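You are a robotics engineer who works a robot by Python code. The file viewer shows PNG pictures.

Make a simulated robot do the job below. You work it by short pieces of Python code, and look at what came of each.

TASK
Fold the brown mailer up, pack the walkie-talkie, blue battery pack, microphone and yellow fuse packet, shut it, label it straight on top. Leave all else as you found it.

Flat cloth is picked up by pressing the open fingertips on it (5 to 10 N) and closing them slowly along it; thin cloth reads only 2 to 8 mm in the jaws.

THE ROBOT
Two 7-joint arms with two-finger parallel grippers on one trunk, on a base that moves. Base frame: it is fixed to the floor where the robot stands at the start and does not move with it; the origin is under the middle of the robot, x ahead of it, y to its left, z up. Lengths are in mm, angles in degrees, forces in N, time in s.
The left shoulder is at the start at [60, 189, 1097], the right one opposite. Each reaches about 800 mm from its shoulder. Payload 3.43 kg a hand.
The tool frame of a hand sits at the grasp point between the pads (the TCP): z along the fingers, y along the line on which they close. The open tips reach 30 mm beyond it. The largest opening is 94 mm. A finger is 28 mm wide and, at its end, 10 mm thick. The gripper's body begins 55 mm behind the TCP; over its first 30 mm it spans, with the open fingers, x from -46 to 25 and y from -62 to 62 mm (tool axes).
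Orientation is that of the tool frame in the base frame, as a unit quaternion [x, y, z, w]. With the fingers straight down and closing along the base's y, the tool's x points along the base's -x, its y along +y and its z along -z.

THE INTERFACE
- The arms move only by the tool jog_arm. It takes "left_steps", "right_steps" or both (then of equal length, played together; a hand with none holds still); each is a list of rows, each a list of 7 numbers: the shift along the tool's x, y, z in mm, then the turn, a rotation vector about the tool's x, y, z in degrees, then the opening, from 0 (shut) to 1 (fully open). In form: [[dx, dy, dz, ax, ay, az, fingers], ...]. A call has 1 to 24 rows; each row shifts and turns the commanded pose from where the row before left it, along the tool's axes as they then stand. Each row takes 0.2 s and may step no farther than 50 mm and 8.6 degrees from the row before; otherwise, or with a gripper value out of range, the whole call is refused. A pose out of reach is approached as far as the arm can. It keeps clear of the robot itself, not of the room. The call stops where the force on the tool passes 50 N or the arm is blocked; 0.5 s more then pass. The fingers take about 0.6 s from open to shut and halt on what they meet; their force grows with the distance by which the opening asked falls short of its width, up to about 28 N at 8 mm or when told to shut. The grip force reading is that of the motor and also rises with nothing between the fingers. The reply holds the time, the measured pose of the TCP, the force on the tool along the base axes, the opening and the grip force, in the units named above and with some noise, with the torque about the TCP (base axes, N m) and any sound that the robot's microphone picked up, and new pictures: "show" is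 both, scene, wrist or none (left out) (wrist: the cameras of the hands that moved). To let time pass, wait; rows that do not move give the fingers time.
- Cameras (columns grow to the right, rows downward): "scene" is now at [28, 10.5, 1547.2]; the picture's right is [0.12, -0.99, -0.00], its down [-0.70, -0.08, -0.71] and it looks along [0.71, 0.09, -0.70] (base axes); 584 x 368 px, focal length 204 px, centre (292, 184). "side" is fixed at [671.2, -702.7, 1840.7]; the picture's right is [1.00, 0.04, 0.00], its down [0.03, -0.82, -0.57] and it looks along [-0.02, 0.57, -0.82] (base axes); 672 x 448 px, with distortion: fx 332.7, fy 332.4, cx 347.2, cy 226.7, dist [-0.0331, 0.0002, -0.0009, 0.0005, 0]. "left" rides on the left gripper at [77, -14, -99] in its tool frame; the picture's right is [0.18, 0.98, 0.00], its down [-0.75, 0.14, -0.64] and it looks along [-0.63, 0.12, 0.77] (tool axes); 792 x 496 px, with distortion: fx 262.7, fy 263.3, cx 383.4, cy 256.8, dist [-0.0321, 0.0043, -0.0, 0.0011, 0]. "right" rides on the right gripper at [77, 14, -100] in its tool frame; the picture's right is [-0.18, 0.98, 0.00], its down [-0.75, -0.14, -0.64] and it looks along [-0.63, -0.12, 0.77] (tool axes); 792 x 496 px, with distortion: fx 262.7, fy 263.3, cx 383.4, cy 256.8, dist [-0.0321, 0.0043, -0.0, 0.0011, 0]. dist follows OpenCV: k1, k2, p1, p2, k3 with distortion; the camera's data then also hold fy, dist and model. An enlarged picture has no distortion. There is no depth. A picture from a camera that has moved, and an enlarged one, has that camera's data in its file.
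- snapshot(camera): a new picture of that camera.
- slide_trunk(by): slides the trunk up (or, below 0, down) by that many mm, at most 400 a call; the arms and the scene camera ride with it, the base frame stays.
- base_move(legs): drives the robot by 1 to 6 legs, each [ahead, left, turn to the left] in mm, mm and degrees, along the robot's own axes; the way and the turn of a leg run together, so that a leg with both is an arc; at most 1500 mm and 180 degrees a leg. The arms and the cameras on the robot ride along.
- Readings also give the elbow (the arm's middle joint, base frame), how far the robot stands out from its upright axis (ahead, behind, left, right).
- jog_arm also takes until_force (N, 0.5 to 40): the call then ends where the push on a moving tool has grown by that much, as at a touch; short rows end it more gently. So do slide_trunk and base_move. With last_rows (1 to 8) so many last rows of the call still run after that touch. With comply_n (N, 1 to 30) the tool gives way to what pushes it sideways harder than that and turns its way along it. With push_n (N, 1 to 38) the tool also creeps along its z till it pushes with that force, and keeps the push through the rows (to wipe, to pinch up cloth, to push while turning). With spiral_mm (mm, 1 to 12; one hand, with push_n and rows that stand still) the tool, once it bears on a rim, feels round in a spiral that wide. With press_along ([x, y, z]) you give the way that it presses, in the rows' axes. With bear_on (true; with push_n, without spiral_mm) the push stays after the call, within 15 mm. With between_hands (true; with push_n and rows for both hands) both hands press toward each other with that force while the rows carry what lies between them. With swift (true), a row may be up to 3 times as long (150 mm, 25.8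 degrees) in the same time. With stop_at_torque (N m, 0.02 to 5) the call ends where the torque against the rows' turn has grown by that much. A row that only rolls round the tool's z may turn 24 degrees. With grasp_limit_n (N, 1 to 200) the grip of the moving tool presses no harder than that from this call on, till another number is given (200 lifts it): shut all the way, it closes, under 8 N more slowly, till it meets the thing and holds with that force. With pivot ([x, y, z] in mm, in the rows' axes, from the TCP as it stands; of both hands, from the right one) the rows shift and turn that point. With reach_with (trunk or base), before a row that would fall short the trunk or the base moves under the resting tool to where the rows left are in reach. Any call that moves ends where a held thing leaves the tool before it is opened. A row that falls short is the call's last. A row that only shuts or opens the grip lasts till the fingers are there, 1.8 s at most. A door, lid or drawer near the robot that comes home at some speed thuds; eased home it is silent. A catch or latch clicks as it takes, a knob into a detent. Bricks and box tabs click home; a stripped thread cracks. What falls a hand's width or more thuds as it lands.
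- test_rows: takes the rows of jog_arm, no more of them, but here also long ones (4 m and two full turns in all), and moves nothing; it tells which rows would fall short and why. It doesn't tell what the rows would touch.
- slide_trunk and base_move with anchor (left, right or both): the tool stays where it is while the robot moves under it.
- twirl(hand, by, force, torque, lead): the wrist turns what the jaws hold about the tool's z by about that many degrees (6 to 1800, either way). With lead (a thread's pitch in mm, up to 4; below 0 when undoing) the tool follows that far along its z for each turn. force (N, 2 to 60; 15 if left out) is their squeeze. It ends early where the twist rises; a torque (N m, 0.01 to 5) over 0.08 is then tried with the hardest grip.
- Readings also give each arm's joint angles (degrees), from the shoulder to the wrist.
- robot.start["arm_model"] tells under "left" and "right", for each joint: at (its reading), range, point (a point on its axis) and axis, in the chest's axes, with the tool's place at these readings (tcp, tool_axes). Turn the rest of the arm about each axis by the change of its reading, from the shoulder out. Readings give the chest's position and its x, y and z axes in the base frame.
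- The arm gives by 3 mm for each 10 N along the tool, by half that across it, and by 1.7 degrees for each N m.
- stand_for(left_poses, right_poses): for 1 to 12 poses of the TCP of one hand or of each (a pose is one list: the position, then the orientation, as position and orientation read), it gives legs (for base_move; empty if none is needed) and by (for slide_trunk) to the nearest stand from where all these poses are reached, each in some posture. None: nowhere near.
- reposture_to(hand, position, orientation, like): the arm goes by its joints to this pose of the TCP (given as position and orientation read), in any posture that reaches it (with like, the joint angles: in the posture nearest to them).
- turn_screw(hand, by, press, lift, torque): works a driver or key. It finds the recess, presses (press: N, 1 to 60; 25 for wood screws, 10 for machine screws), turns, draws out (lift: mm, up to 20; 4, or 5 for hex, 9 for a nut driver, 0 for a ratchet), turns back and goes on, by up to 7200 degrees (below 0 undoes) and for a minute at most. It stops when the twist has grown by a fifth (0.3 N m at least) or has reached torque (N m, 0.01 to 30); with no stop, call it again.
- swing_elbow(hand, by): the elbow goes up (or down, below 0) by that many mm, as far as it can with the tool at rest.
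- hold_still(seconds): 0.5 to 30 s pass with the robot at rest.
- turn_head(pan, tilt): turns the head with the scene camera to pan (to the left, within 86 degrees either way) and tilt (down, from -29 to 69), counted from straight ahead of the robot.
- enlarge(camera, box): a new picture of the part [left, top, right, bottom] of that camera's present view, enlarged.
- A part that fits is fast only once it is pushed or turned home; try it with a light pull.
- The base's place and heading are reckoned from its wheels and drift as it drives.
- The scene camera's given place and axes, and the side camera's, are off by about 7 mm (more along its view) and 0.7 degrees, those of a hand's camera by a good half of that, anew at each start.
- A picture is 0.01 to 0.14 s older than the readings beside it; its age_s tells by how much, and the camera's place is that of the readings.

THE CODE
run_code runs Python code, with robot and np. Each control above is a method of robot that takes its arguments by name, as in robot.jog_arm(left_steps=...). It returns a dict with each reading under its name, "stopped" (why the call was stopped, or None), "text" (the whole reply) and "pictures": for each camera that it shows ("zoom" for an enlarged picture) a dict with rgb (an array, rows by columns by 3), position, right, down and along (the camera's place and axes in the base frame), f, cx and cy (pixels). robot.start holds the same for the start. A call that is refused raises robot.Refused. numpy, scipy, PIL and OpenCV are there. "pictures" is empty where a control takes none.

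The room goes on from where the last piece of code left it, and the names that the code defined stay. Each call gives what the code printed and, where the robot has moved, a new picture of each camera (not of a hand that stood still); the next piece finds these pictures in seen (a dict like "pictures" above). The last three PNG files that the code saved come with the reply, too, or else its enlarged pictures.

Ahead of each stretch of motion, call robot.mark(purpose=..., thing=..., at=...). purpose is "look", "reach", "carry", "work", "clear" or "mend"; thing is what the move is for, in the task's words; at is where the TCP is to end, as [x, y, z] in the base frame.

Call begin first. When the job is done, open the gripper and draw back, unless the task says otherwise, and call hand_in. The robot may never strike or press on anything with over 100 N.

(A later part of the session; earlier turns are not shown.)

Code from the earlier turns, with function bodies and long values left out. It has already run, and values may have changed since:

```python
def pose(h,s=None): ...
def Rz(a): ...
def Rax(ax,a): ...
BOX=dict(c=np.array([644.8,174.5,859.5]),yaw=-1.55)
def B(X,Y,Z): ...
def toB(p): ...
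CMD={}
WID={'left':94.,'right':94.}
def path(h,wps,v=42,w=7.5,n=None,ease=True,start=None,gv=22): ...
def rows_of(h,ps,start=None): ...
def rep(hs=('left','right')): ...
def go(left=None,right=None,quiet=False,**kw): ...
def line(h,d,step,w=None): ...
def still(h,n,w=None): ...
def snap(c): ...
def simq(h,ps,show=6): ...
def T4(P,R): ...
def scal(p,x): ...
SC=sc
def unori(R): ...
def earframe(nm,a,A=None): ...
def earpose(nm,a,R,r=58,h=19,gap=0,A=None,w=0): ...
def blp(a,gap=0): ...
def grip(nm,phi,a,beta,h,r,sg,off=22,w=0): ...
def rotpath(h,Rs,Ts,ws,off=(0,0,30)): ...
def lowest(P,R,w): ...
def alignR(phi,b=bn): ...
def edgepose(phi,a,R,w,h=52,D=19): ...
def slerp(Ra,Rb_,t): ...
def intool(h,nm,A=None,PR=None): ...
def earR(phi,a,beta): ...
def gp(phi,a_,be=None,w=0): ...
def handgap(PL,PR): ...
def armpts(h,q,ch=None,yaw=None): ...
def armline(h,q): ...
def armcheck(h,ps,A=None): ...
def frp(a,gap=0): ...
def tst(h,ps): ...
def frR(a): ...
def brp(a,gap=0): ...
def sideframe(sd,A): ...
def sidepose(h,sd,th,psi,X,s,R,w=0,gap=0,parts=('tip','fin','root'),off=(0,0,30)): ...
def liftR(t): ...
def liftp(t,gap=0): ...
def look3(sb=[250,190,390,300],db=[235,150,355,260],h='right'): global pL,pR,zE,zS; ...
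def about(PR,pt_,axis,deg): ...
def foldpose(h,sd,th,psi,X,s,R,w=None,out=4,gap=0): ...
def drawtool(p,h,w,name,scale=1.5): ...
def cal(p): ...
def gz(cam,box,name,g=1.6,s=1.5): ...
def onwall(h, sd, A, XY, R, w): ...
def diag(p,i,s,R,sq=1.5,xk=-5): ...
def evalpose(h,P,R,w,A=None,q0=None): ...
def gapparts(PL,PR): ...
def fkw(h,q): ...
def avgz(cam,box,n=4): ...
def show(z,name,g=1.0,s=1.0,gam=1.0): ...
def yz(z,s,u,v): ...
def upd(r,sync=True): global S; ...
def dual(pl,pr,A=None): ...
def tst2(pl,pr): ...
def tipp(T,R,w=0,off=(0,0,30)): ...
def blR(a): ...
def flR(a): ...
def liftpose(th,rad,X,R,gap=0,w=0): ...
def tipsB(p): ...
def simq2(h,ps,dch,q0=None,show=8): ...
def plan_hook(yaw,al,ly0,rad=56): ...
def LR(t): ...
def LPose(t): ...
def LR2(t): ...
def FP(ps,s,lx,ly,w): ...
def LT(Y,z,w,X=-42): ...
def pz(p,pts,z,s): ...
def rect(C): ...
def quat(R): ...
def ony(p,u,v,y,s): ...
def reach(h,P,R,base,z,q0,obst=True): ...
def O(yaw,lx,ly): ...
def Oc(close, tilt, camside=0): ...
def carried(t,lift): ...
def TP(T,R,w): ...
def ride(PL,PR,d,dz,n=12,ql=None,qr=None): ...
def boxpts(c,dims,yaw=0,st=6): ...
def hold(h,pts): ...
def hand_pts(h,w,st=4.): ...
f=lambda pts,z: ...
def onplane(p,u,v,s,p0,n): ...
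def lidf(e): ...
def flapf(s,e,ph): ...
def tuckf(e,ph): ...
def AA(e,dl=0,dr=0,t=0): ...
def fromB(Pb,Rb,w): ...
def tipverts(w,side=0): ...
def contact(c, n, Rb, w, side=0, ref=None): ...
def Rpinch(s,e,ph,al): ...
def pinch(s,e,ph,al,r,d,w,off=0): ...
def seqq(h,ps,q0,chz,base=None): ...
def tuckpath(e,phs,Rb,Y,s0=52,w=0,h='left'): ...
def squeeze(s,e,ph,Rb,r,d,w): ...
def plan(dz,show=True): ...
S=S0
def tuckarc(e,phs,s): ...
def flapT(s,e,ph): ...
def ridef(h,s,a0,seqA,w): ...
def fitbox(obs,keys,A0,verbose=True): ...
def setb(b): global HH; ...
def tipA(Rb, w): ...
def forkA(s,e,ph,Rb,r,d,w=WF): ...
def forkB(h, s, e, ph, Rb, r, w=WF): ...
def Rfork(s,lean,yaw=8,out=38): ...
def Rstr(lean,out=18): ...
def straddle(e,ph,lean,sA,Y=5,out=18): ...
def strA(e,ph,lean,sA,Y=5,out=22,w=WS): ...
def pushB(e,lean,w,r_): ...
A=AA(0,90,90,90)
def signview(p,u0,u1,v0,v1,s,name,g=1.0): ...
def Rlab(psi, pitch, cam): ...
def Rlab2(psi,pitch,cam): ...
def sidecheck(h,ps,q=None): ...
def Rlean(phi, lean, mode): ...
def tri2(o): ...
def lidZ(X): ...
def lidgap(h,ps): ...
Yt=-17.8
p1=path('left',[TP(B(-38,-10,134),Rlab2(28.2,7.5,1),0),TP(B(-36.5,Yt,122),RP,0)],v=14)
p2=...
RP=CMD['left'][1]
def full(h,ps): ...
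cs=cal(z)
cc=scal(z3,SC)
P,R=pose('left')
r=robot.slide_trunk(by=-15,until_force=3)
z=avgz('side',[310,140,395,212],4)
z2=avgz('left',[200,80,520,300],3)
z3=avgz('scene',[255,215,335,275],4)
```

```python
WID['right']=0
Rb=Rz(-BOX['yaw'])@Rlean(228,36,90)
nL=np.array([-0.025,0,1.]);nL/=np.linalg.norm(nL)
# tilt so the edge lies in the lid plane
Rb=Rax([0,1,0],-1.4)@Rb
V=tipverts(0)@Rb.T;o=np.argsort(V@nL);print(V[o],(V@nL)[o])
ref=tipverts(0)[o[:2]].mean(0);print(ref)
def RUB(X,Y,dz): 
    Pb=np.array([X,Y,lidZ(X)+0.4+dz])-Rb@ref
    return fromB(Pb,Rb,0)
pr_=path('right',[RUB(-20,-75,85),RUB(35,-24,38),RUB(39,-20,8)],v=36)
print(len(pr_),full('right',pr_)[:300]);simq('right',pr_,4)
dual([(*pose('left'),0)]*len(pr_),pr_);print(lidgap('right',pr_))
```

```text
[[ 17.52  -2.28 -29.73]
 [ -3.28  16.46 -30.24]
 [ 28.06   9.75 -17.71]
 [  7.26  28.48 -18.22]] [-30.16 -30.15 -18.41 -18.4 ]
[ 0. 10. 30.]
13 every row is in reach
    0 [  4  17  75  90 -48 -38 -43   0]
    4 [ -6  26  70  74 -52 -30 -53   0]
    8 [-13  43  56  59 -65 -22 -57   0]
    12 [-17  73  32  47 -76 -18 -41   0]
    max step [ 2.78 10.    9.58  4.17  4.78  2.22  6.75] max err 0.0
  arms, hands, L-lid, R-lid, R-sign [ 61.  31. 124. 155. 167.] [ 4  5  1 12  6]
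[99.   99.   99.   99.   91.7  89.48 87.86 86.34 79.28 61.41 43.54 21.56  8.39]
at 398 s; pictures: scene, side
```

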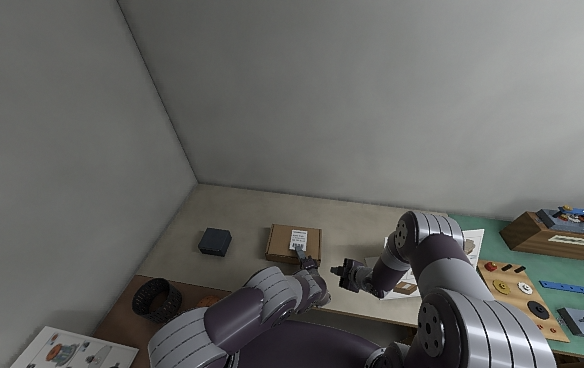

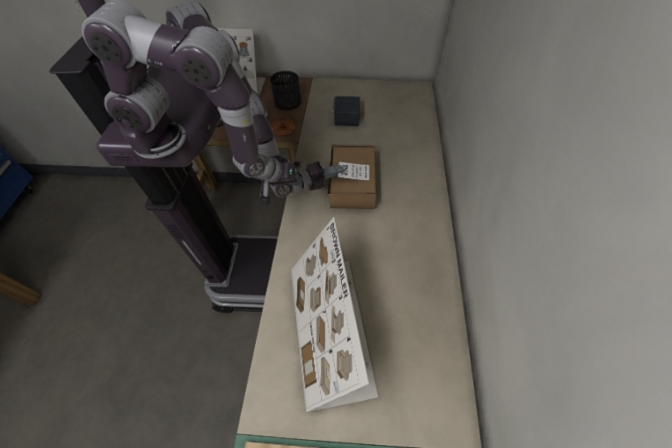

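```python
pr_=path('right',[RUB(-20,-75,85),RUB(35,-24,38),RUB(39,-20,5)],v=36)
robot.mark(purpose='reach',thing='label',at=list(map(float,pr_[-1][0])))
r=go(right=pr_)
dn=[float(v) for v in CMD['right'][1].T@np.array([0,0,-1.])]
robot.mark(purpose='work',thing='label',at=list(map(float,RUB(39,-20,-1)[0])))
r=go(right=still('right',7),push_n=6,press_along=dn,bear_on=True)
P,R=pose('right');print('edge',toB(P+R@ref),lidZ(39));rep(['left'])
z=avgz('side',[310,140,395,212],4); show(z,'s0.png',1.4,1.5)
z2=snap('right'); show(z2,'r1.png',1.2,1.3)
z3=avgz('scene',[255,215,335,275],4); show(z3,'c0.png',1.4,1.5)
```

```text
right tcp [692.1 156.8 977.1] tipsB [ 41.58 -13.8   93.36] err [-2.72  0.12  1.79] [ 0.11 -0.06 -0.01] F [-0.3, 0.2, -0.7] T [-0.04, 0.0, -0.01] w 0.0 g 21.5 q [-17  72  34  46 -74 -18 -43]
t 401.4 stopped: None {"right joints allow a turn about the tool's z of": [230.0, -180.0], 'stops so far': '2, the hardest at 67 N'}
>>> 403.0 {'right_still pressing with': 6}
right tcp [691.5 158.1 969. ] tipsB [ 41.05 -12.48  85.31] err [0. 0. 0.] [0. 0. 0.] F [-3.0, -1.8, 6.4] T [0.01, 0.01, 0.02] w 0.0 g 22.3 q [-17  74  33  45 -74 -18 -43]
t 403.0 stopped: None {'left_mean force': [0.91, 0.29, -0.04], 'right_mean force': [-0.93, -0.65, 2.53], 'right_still pressing with': 6, "right joints allow a turn about the tool's z of": [230.0, -180.0], 'stops so far': '2, the hardest at 67 N'}
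edge [ 35.8  -18.47  79.26] 80.125
left tcp [596.2 151.2 954.7] tipsB [-40.53 -17.99  91.18] err [0.  0.5 0. ] [ 0.04  0.07 -0.07] F [2.2, 0.6, -0.2] T [-0.01, -0.03, 0.0] w 0.5 g 28.3 q [ -47   99   35   31   78  -79 -109]
t 403.0 stopped: None {'left_mean force': [0.91, 0.29, -0.04], 'right_mean force': [-0.93, -0.65, 2.53], 'right_still pressing with': 6, "right joints allow a turn about the tool's z of": [230.0, -180.0], 'stops so far': '2, the hardest at 67 N'}
at 403 s; pictures: scene, right, side, s0.png, r1.png, c0.png
```

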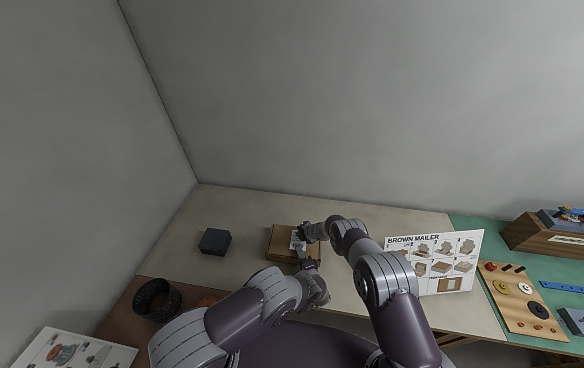

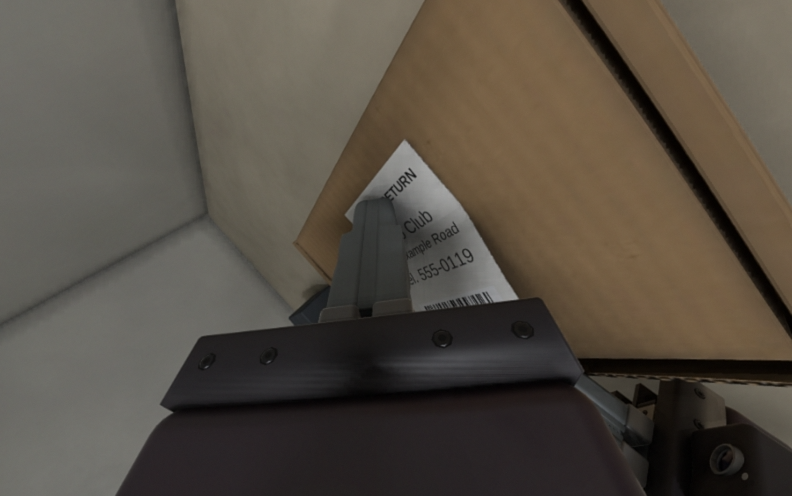

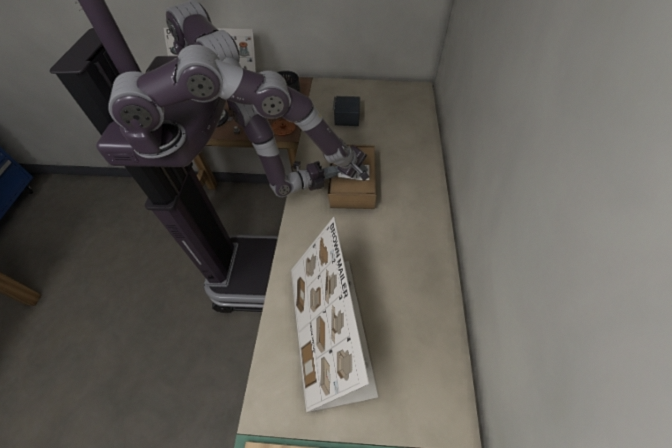

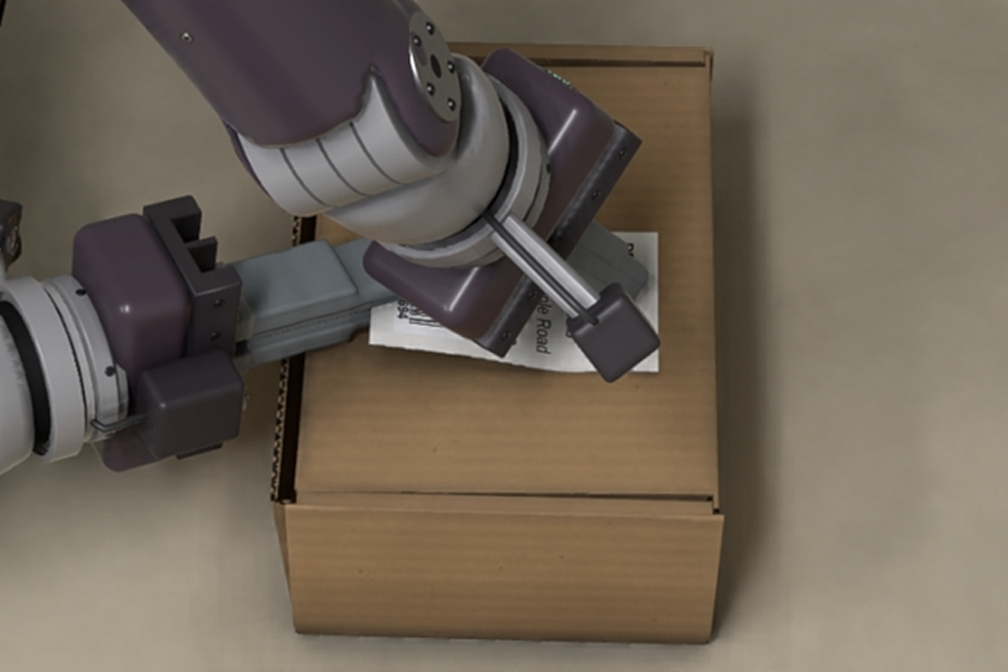

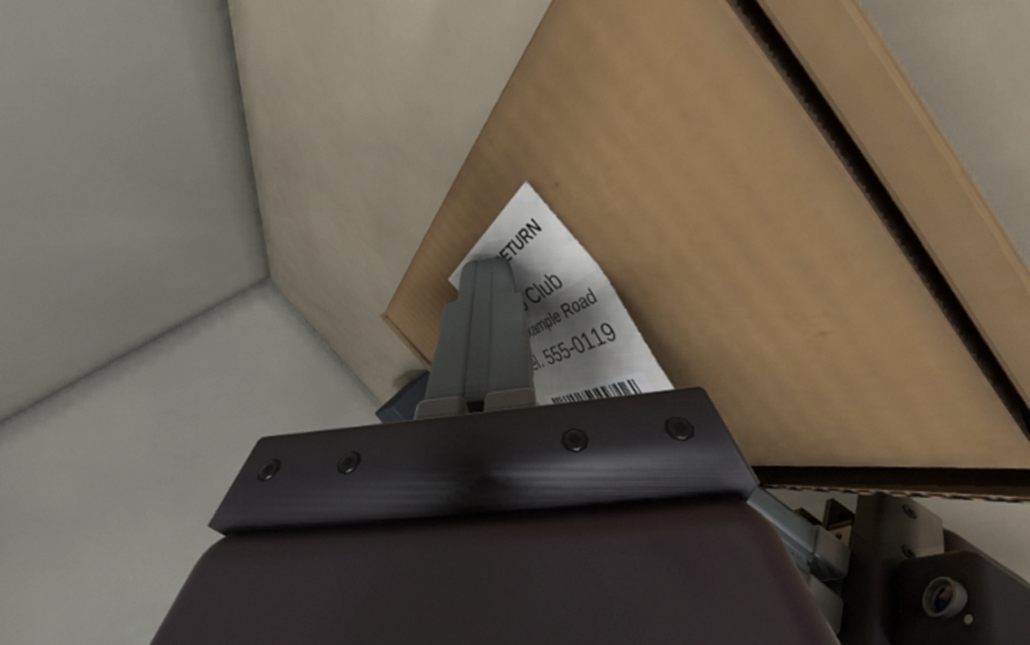

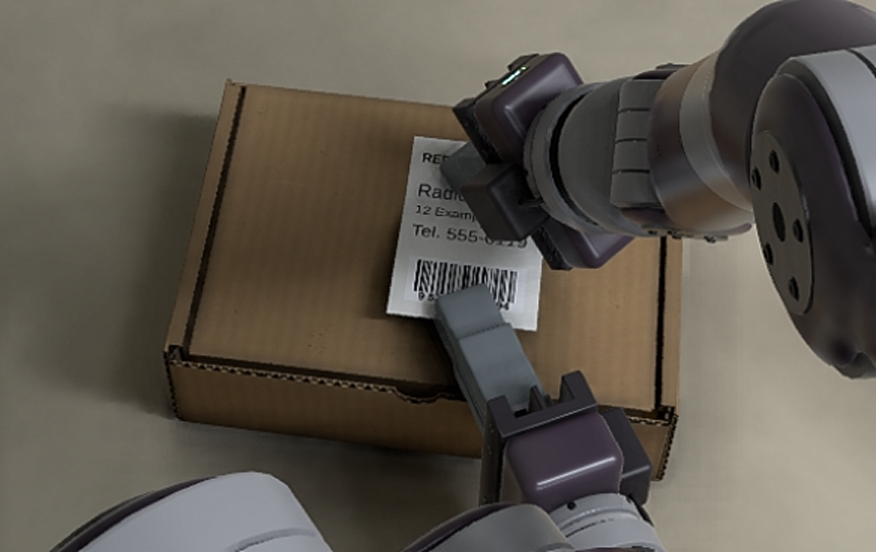

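```python
RP=CMD['left'][1];P0=CMD['left'][0]
d=lambda x,y,z:P0+Rz(BOX['yaw'])@np.array([x,y,z],float)
p1=[(d(0,0,2),RP,4),(d(0,0,4),RP,8),(d(-3,0,4.5),RP,8),(d(-10,0,5),RP,8),(d(-19,1,5.5),RP,8),(d(-28,4,7),RP,8)]
p2=path('left',[TP(B(-80,15,112),RP,14),TP(B(-112,120,150),Rlab2(22,14,1),55),TP(B(-125,230,185),Rlab2(15,20,1),94)],v=40,start=p1[-1])
ps=p1+p2
t=full('left',ps);print(len(ps),t[:400]);print(lidgap('left',ps));simq('left',ps,5);armcheck('left',ps);sidecheck('left',ps)
if t.startswith('every row'):
    robot.mark(purpose='clear',thing='label',at=list(map(float,ps[-1][0])))
    r=go(left=ps);rep(['right'])
    z=avgz('side',[310,140,395,212],4); show(z,'s0.png',1.4,1.5)
    z2=snap('right'); show(z2,'r1.png',1.2,1.3)
    z3=avgz('scene',[255,215,335,275],4); show(z3,'c0.png',1.4,1.5)
```

```text
15 every row is in reach
[ 1.38  1.41  1.99  2.66  3.39  5.11  9.91 18.55 24.35 83.57 99.   99.   99.   99.   99.  ]
    0 [ -46   99   35   31   77  -79 -109    0]
    4 [ -49   95   39   33   79  -80 -106    0]
    7 [-47  83  51  43  75 -82 -96   0]
    10 [-29  63  70  65  50 -88 -82   0]
    14 [ 16  48  75  81   0 -94 -95   0]
    max step [14.58  8.02  7.53  7.62 16.03  4.11  6.27] max err 0.0
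  arm to sign, lid, other arm; hand gap [224. 124.  60.  26.] [0 0 8 1]
{('top', 'hand'): (53, 0)}
>>> 407.2 {'right_still pressing with': 6}
left tcp [ 511.6  405.9 1053.5] tipsB [-122.68  230.61  183.94] err [ 2.23  0.72 -1.21] [ 0.2  -0.27 -0.27] F [0.7, 0.5, -0.1] T [0.0, -0.03, 0.03] w 93.7 g 0.0 q [ 16  49  72  84   0 -96 -95]
t 407.2 stopped: None {'right_still pressing with': 6, "left joints allow a turn about the tool's z of": [70.0, -260.0], 'stops so far': '2, the hardest at 67 N'}
right tcp [691.8 158.3 969. ] tipsB [ 41.35 -12.28  85.31] err [0.3 0.2 0. ] [0. 0. 0.] F [-2.3, -4.1, 7.2] T [-0.08, -0.03, 0.03] w 0.0 g 22.0 q [-17  74  33  45 -74 -18 -43]
t 407.2 stopped: None {'right_still pressing with': 6, "left joints allow a turn about the tool's z of": [70.0, -260.0], 'stops so far': '2, the hardest at 67 N'}
at 407 s; pictures: scene, left, side, s0.png, r1.png, c0.png
```

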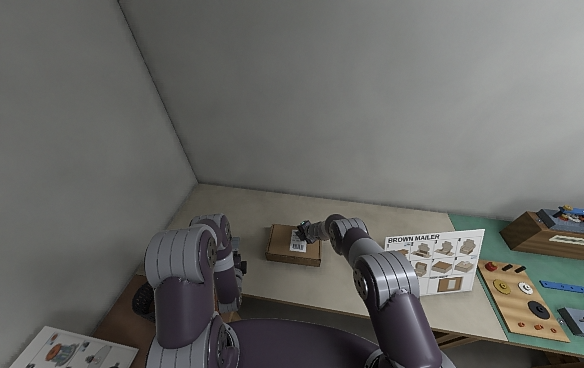

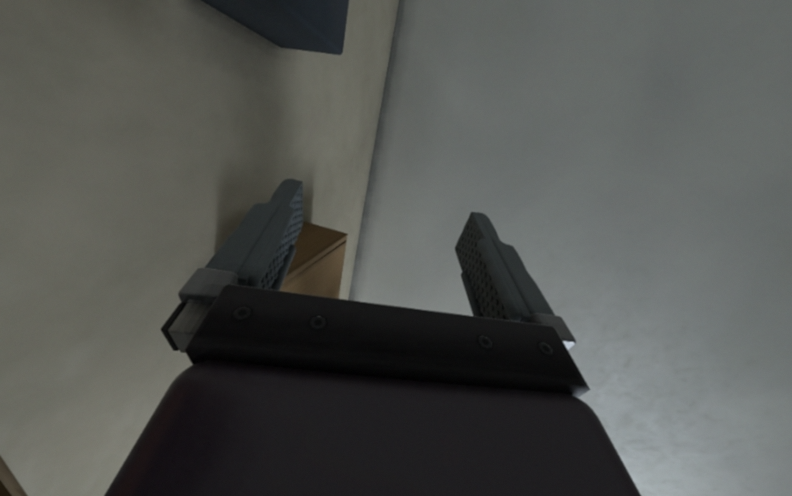

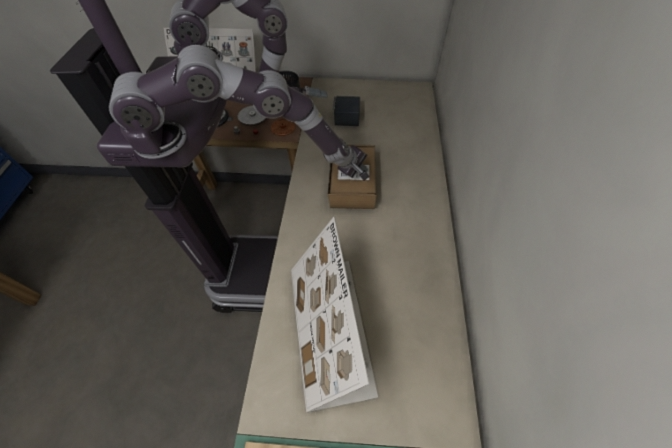

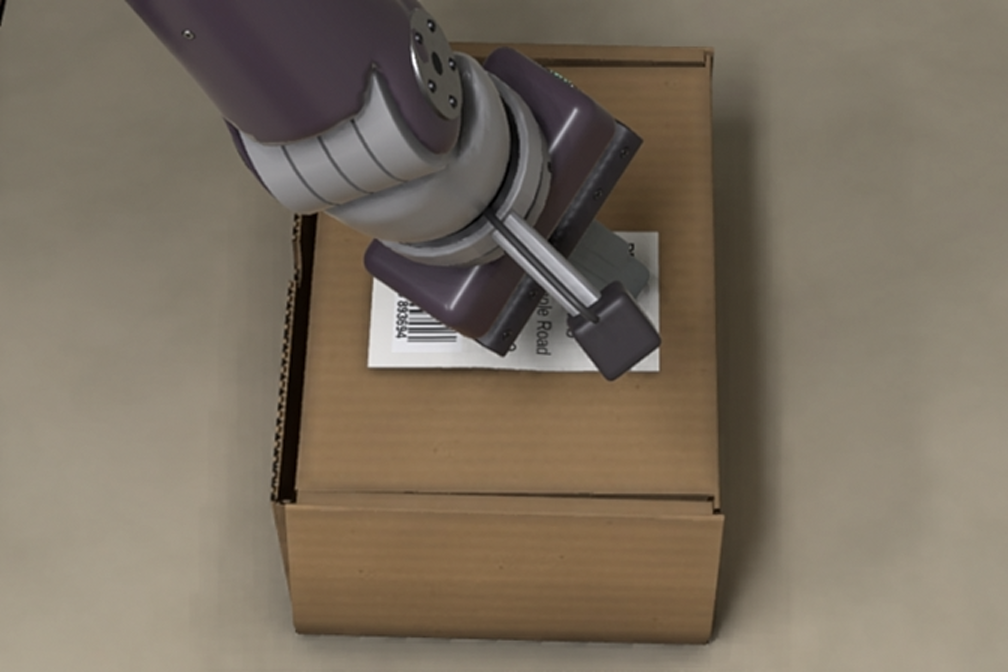

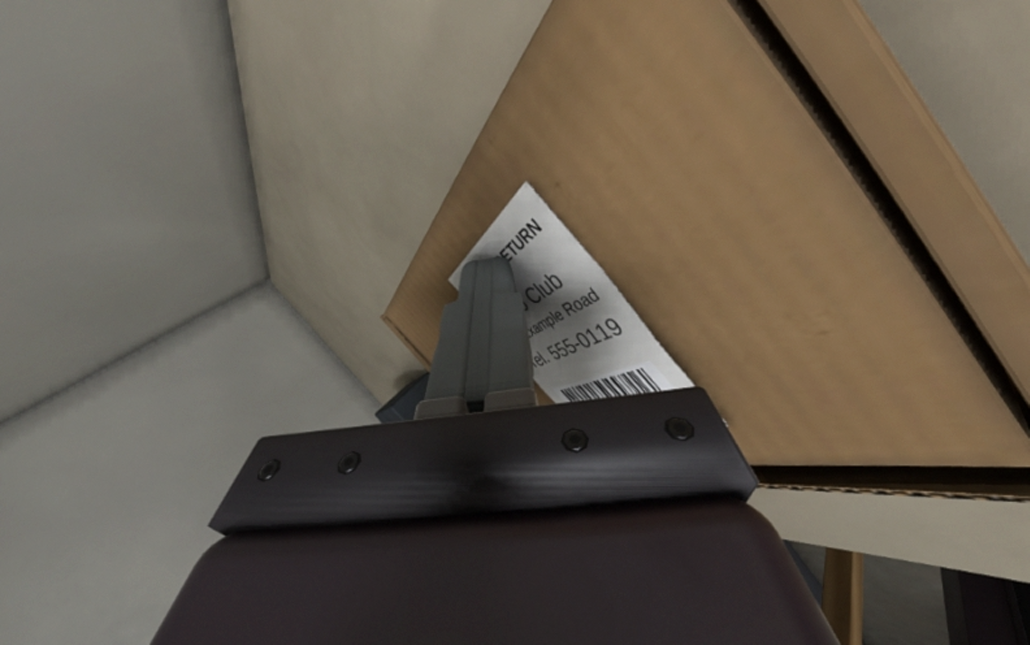

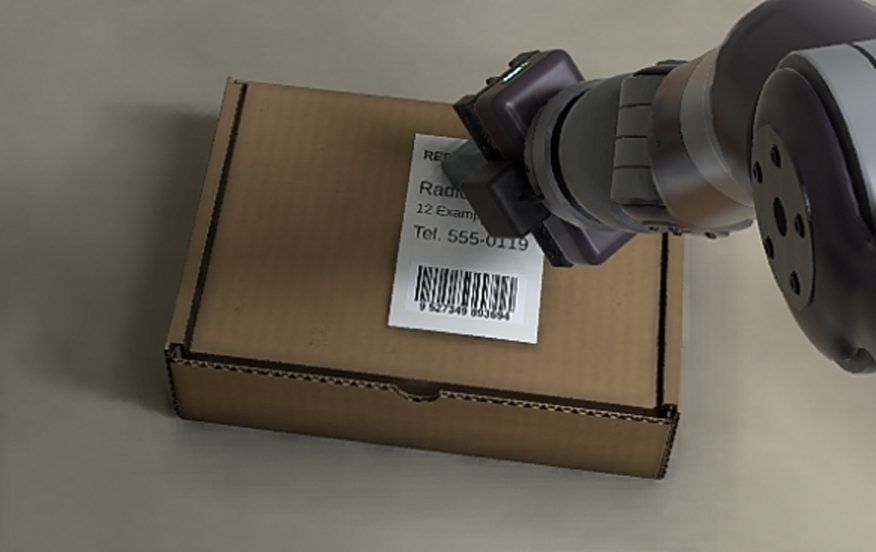

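```python
z_before=z;z3_before=z3
CMD['right']=pose('right')
sl=Rz(BOX['yaw'])@np.array([-1,0,-0.025])
ps=line('right',sl*16,5.4)
print(full('right',line('right',sl*86,10)))
dn=[float(v) for v in CMD['right'][1].T@np.array([0,0,-1.])]
robot.mark(purpose='work',thing='label',at=list(map(float,CMD['right'][0]+sl*84)))
r=go(right=ps,push_n=5,press_along=dn,bear_on=True)
P,R=pose('right');print('edge',toB(P+R@ref))
z=avgz('side',[310,140,395,212],4); show(z,'s0.png',1.4,1.5)
z3=avgz('scene',[255,215,335,275],4); show(z3,'c0.png',1.4,1.5)
```

```text
every row is in reach
>>> 408.2 {'right_still pressing with': 5}
right tcp [679.1 158.4 968.8] tipsB [ 28.83 -12.13  85.19] err [0. 0. 0.] [0. 0. 0.] F [4.2, -0.1, 4.1] T [0.06, -0.12, -0.03] w 0.0 g 22.0 q [-18  69  41  43 -67 -18 -49]
t 408.2 stopped: None {'right_still pressing with': 5, "right joints allow a turn about the tool's z of": [240.0, -170.0], 'stops so far': '2, the hardest at 67 N'}
edge [ 23.6  -18.11  79.11]
at 408 s; pictures: scene, right, side, s0.png, c0.png
```

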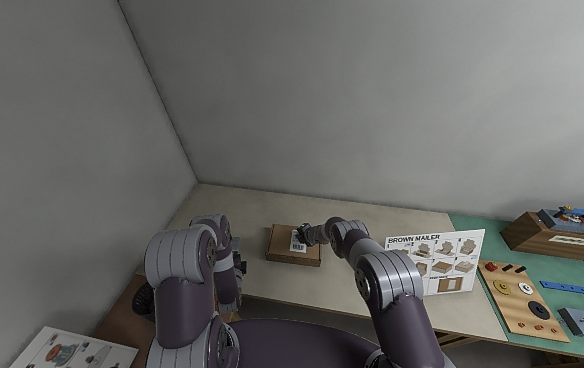

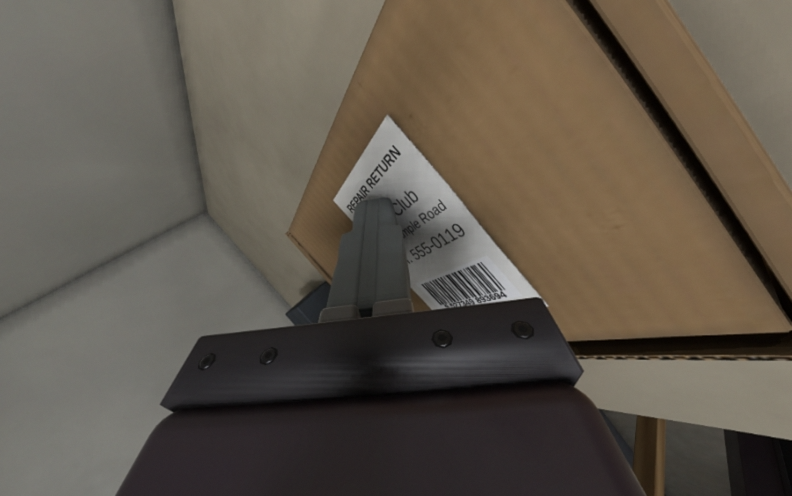

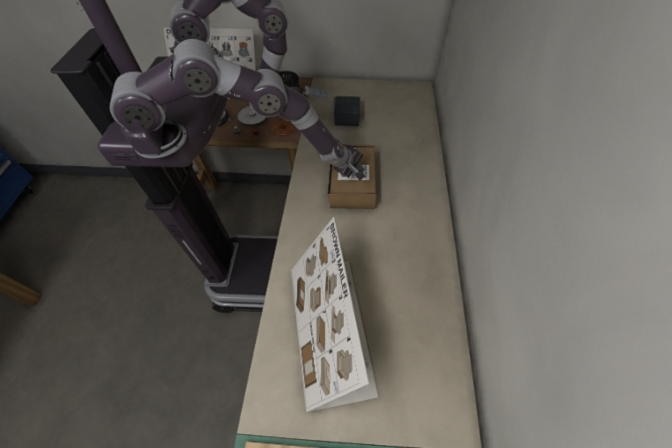

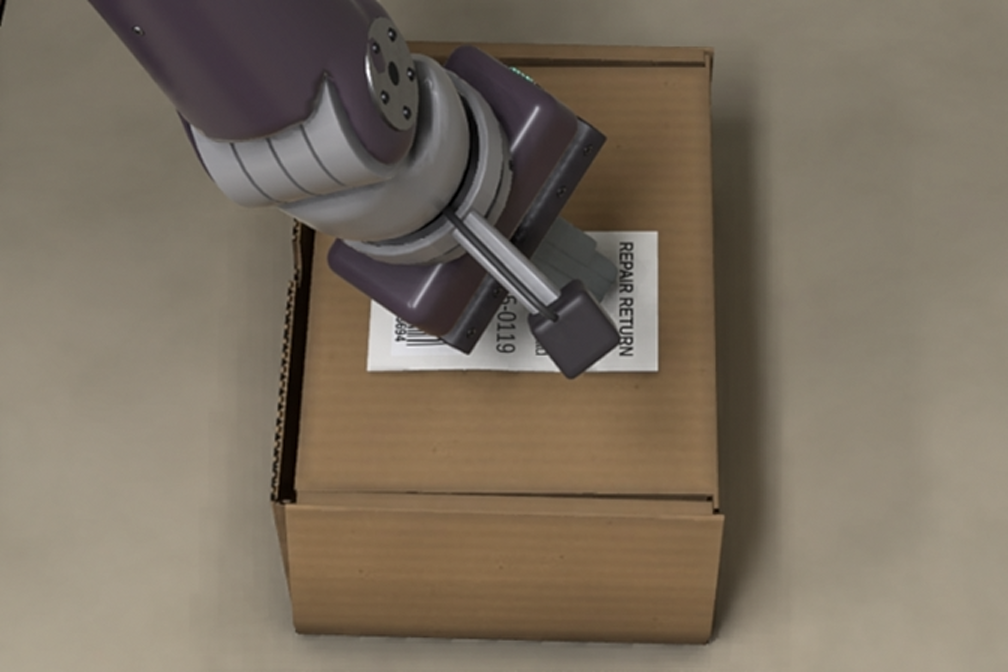

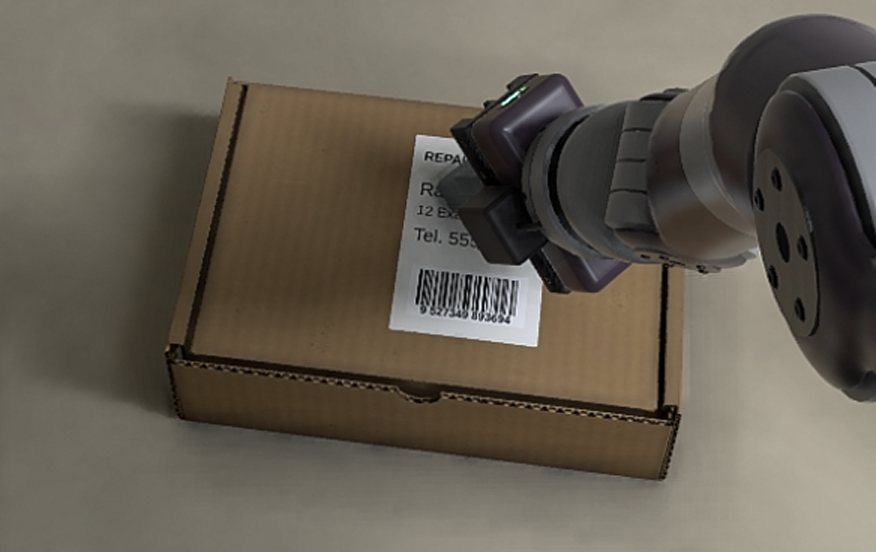

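```python
CMD['right']=pose('right')
ps=line('right',sl*70,7)+[]
ps=ps+[ps[-1]]*2
dn=[float(v) for v in CMD['right'][1].T@np.array([0,0,-1.])]
robot.mark(purpose='work',thing='label',at=list(map(float,ps[-1][0])))
r=go(right=ps,push_n=5,press_along=dn,bear_on=True)
P,R=pose('right');print('edge',toB(P+R@ref))
z=avgz('side',[310,140,395,212],4); show(z,'s0.png',1.4,1.5)
z3=avgz('scene',[255,215,335,275],4); show(z3,'c0.png',1.4,1.5)
z2=avgz('right',[230,20,620,320],3); show(z2,'r1.png',1.3,1.3)
```

```text
>>> 411.0 {'right_still pressing with': 5}
right tcp [606.9 158.2 967.5] tipsB [-43.49 -11.95  83.83] err [0. 0. 0.] [0. 0. 0.] F [2.8, -1.2, 4.5] T [0.03, -0.11, -0.01] w 0.0 g 21.8 q [-21  53  68  38 -48 -21 -67]
t 411.0 stopped: None {'left_mean force': [-0.06, -0.35, -0.29], 'right_mean force': [2.68, -0.39, 4.05], 'right_still pressing with': 5, "right joints allow a turn about the tool's z of": [260.0, -150.0], 'stops so far': '2, the hardest at 67 N'}
edge [-48.73 -17.94  77.78]
at 411 s; pictures: scene, right, side, s0.png, c0.png, r1.png
```

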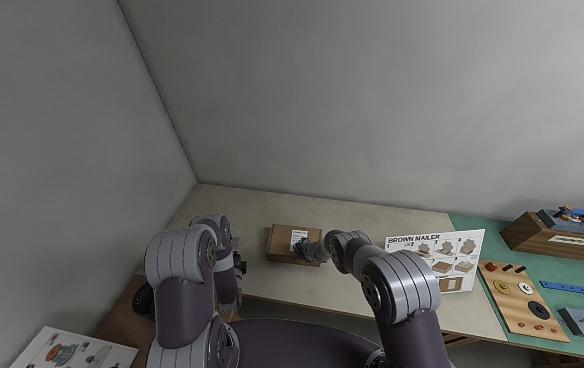

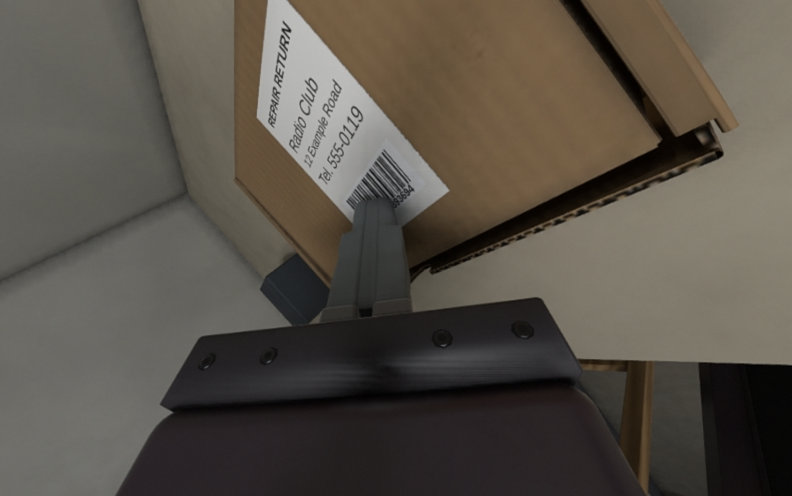

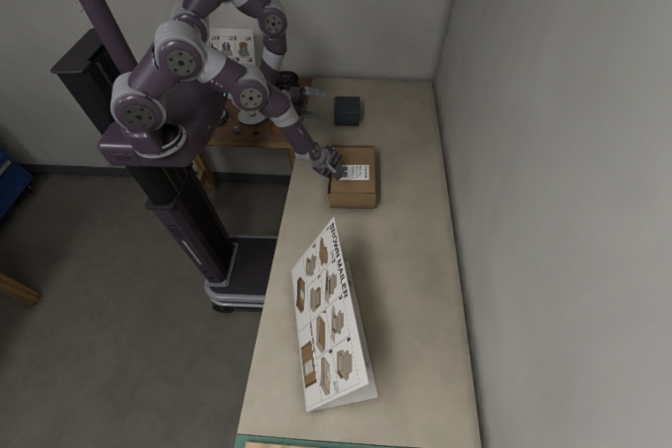

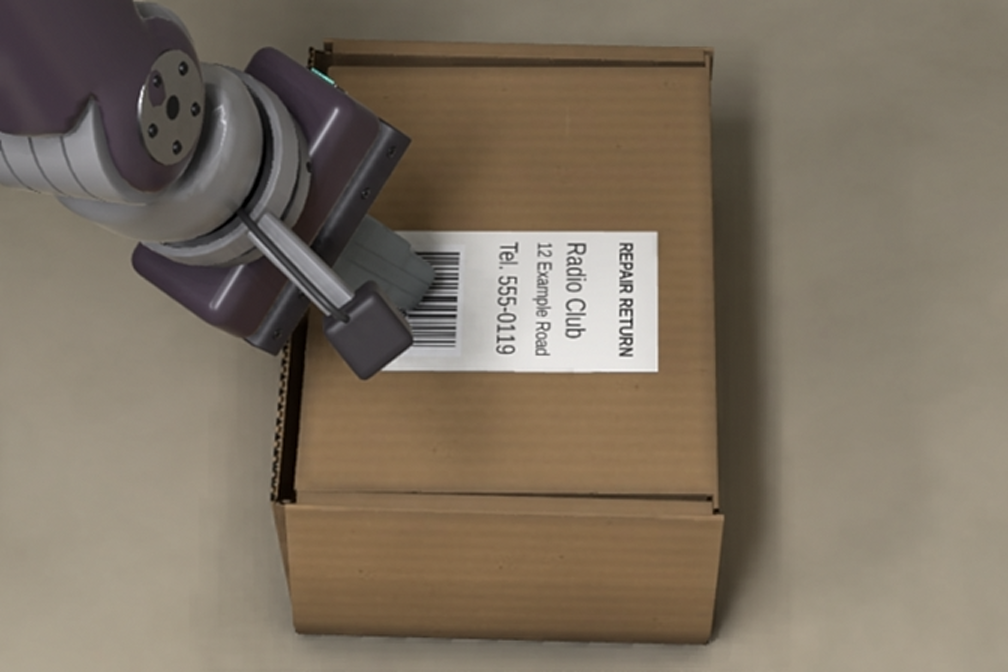

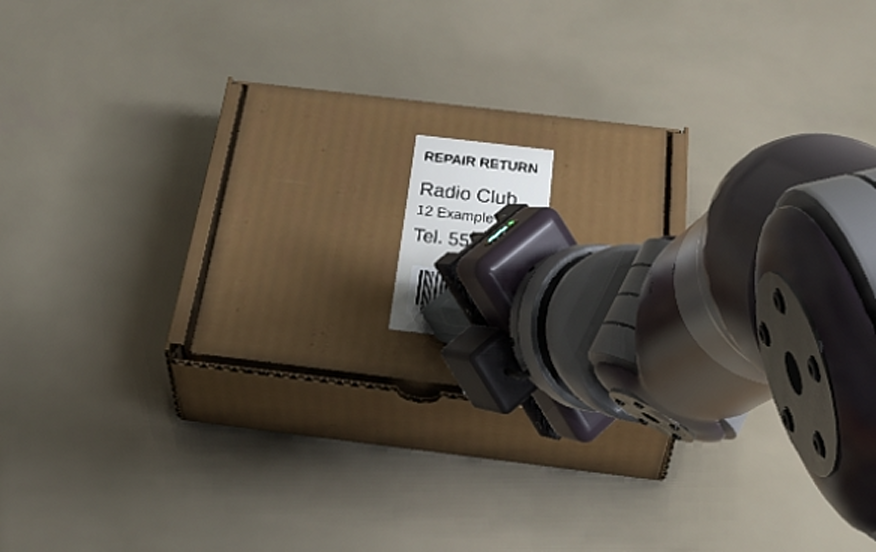

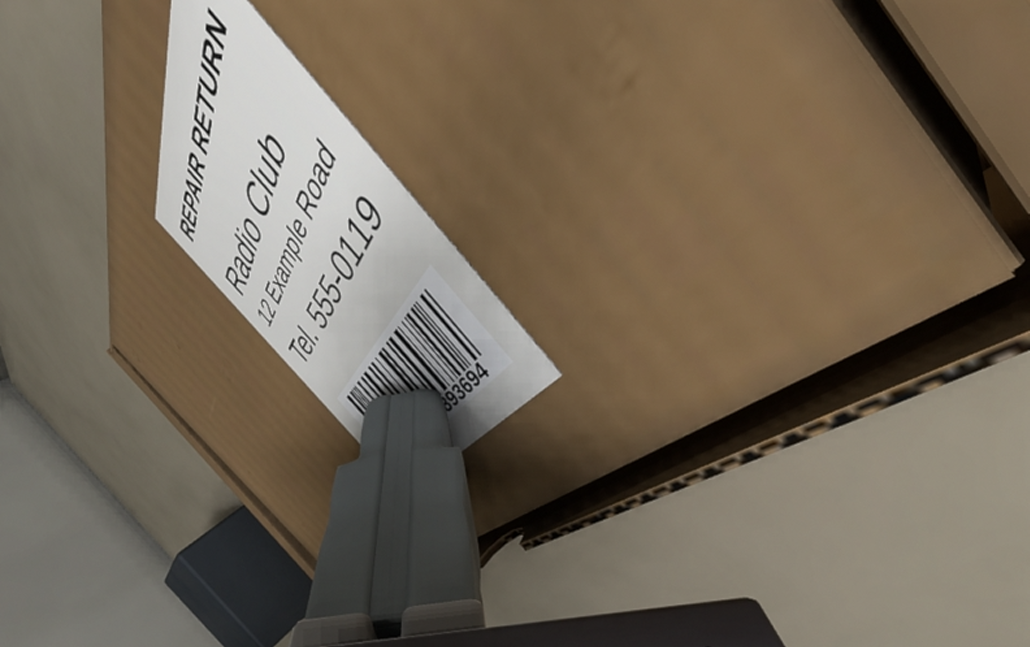

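```python
z2=avgz('right',[370,110,470,215],4); show(z2,'r1.png',1.4,1.3)
z4=avgz('right',[270,0,400,130],4); show(z4,'r2.png',1.4,1.3)
z5=avgz('side',[335,162,373,184],6); show(z5,'s1.png',1.2,1.5)
```

```text
at 411 s; pictures: r1.png, r2.png, s1.png
```

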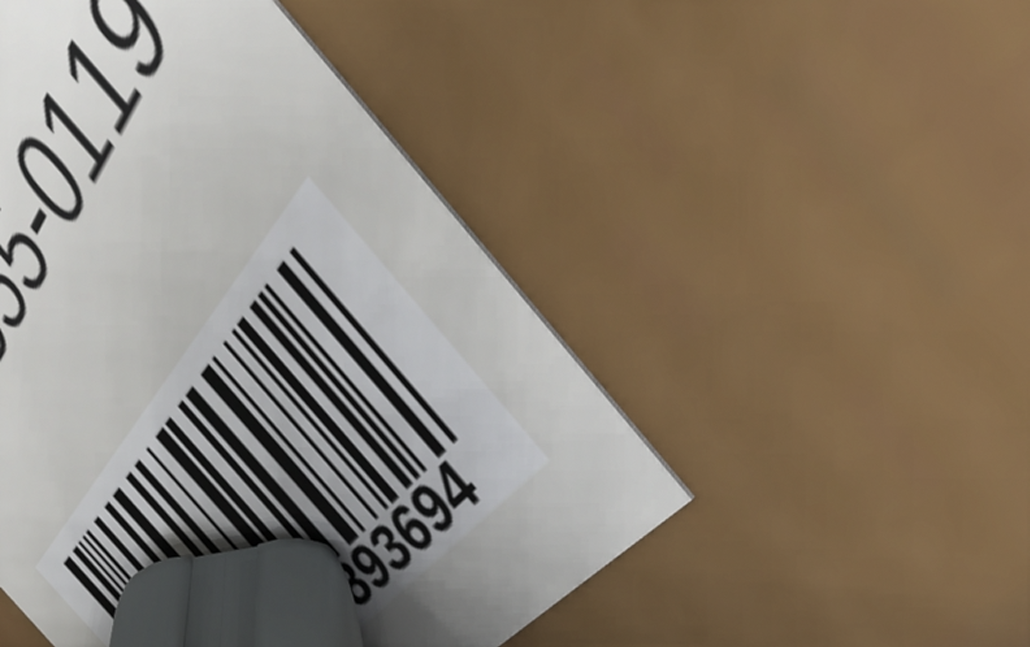

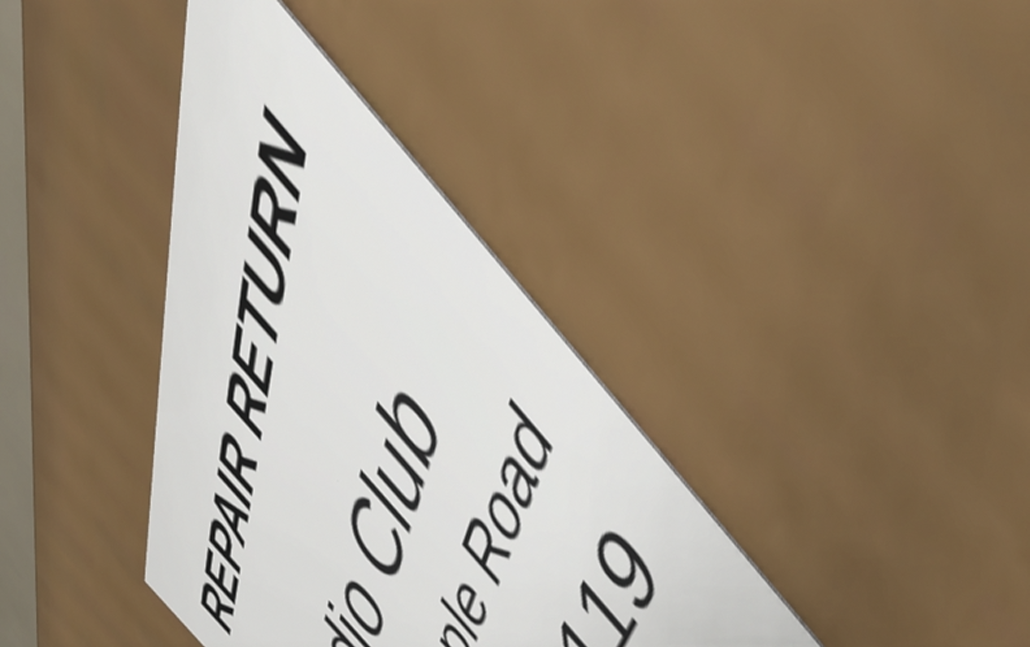

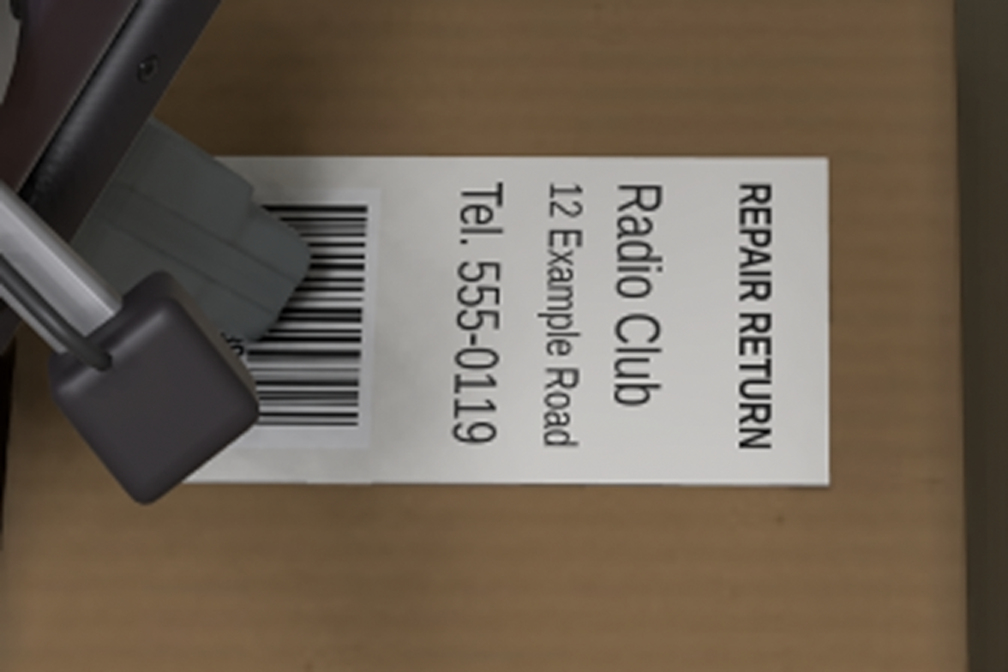

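```python
CMD['right']=pose('right');P0,R_=CMD['right'];e0=toB(P0+R_@ref)
def at(X,Y): return (P0+Rz(BOX['yaw'])@np.array([X-e0[0],Y-e0[1],(X-e0[0])*0.02]),R_,0)
ps=path('right',[at(-46,-2),at(-39,5),at(39,5),at(45,-1),at(45,-38),at(39,-44),at(-45,-44)],v=11.5)
t=full('right',ps[:24]);print(len(ps),t[:300]);simq('right',ps,5);armcheck('right',ps)
if t.startswith('every row'):
    dn=[float(v) for v in R_.T@np.array([0,0,-1.])]
    robot.mark(purpose='work',thing='label',at=list(map(float,ps[-1][0])))
    r=go(right=ps,push_n=5,press_along=dn)
    P,R=pose('right');print('edge',toB(P+R@ref))
    z=avgz('side',[310,140,395,212],4); show(z,'s0.png',1.4,1.5)
    z3=avgz('scene',[255,215,335,275],4); show(z3,'c0.png',1.4,1.5)
```

```text
23 every row is in reach
    0 [-22  54  67  38 -48 -20 -66   0]
    6 [-21  67  45  42 -61 -17 -53   0]
    11 [-17  77  28  47 -75 -18 -41   0]
    16 [-15  66  44  46 -65 -21 -55   0]
    22 [-17  54  64  44 -49 -23 -70   0]
    max step [1.37 3.51 5.99 1.28 4.56 0.97 4.32] max err 0.0
  arm to sign, lid, other arm; hand gap [173. 145. 206. 187.] [14  7  2  2]
right tcp [612.1 132.5 964.9] tipsB [-38.28 -37.63  81.33] err [0. 0. 0.] [0. 0. 0.] F [4.4, -0.5, 5.1] T [0.05, -0.14, -0.08] w 0.0 g 21.8 q [-17  54  64  45 -48 -24 -71]
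t 416.1 stopped: None {"right joints allow a turn about the tool's z of": [260.0, -150.0], 'stops so far': '2, the hardest at 67 N'}
edge [-43.5  -43.59  75.24]
at 416 s; pictures: scene, right, side, s0.png, c0.png
```

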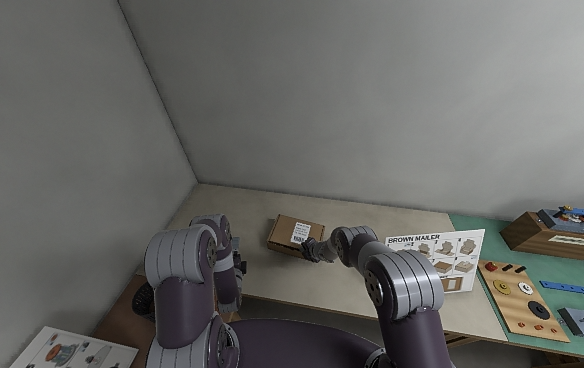

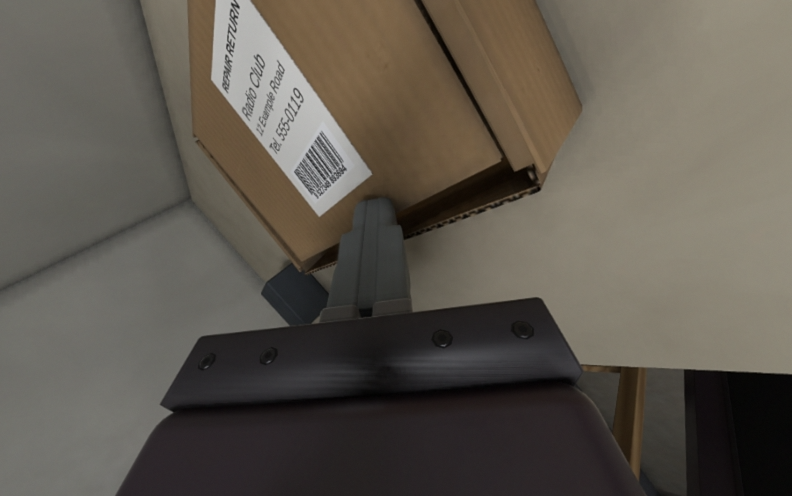

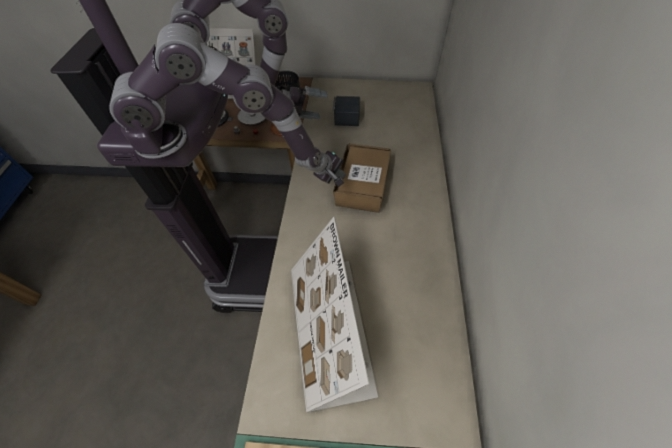

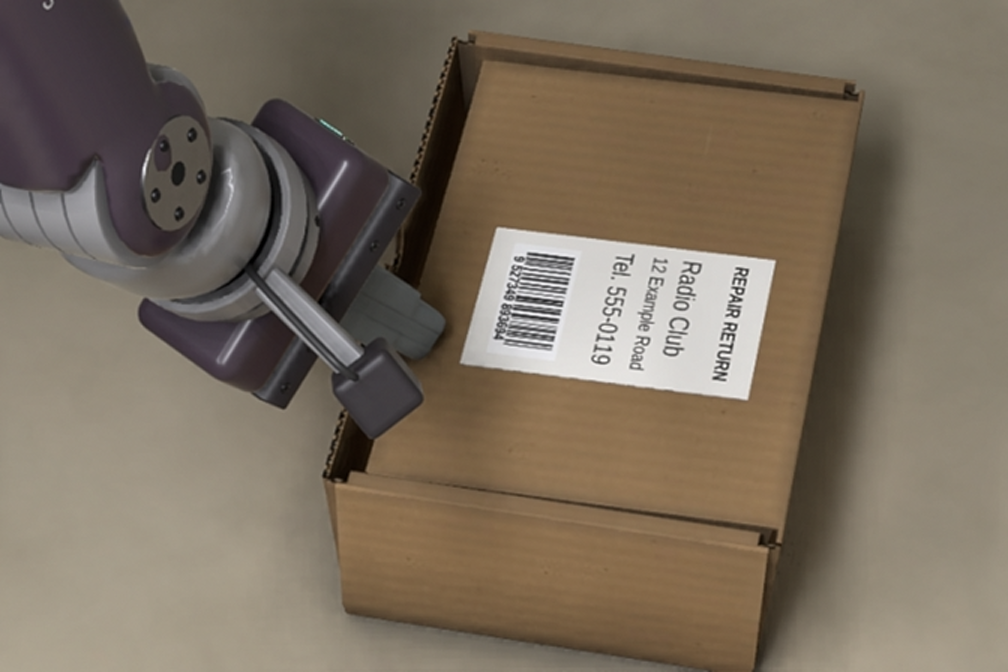

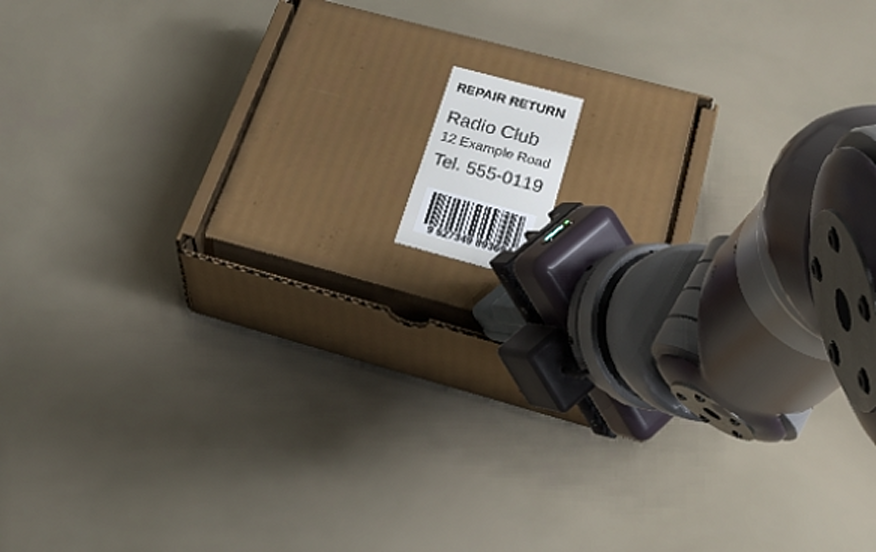

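```python
z=avgz('side',[318,138,408,216],6); show(z,'s0.png',1.4,1.7)
z3=avgz('scene',[255,200,340,270],6); show(z3,'c0.png',1.5,1.7)
z2=avgz('right',[170,0,620,300],3); show(z2,'r1.png',1.5,1.5)
print(BOX); print(A if 'A' in globals() else None)
```

```text
{'c': array([662.8, 183.6, 859.8]), 'yaw': 0.3}
{'lid': 90, 'dl': 90, 'dr': 90, 'tuck': 90}
at 416 s; pictures: s0.png, c0.png, r1.png
```

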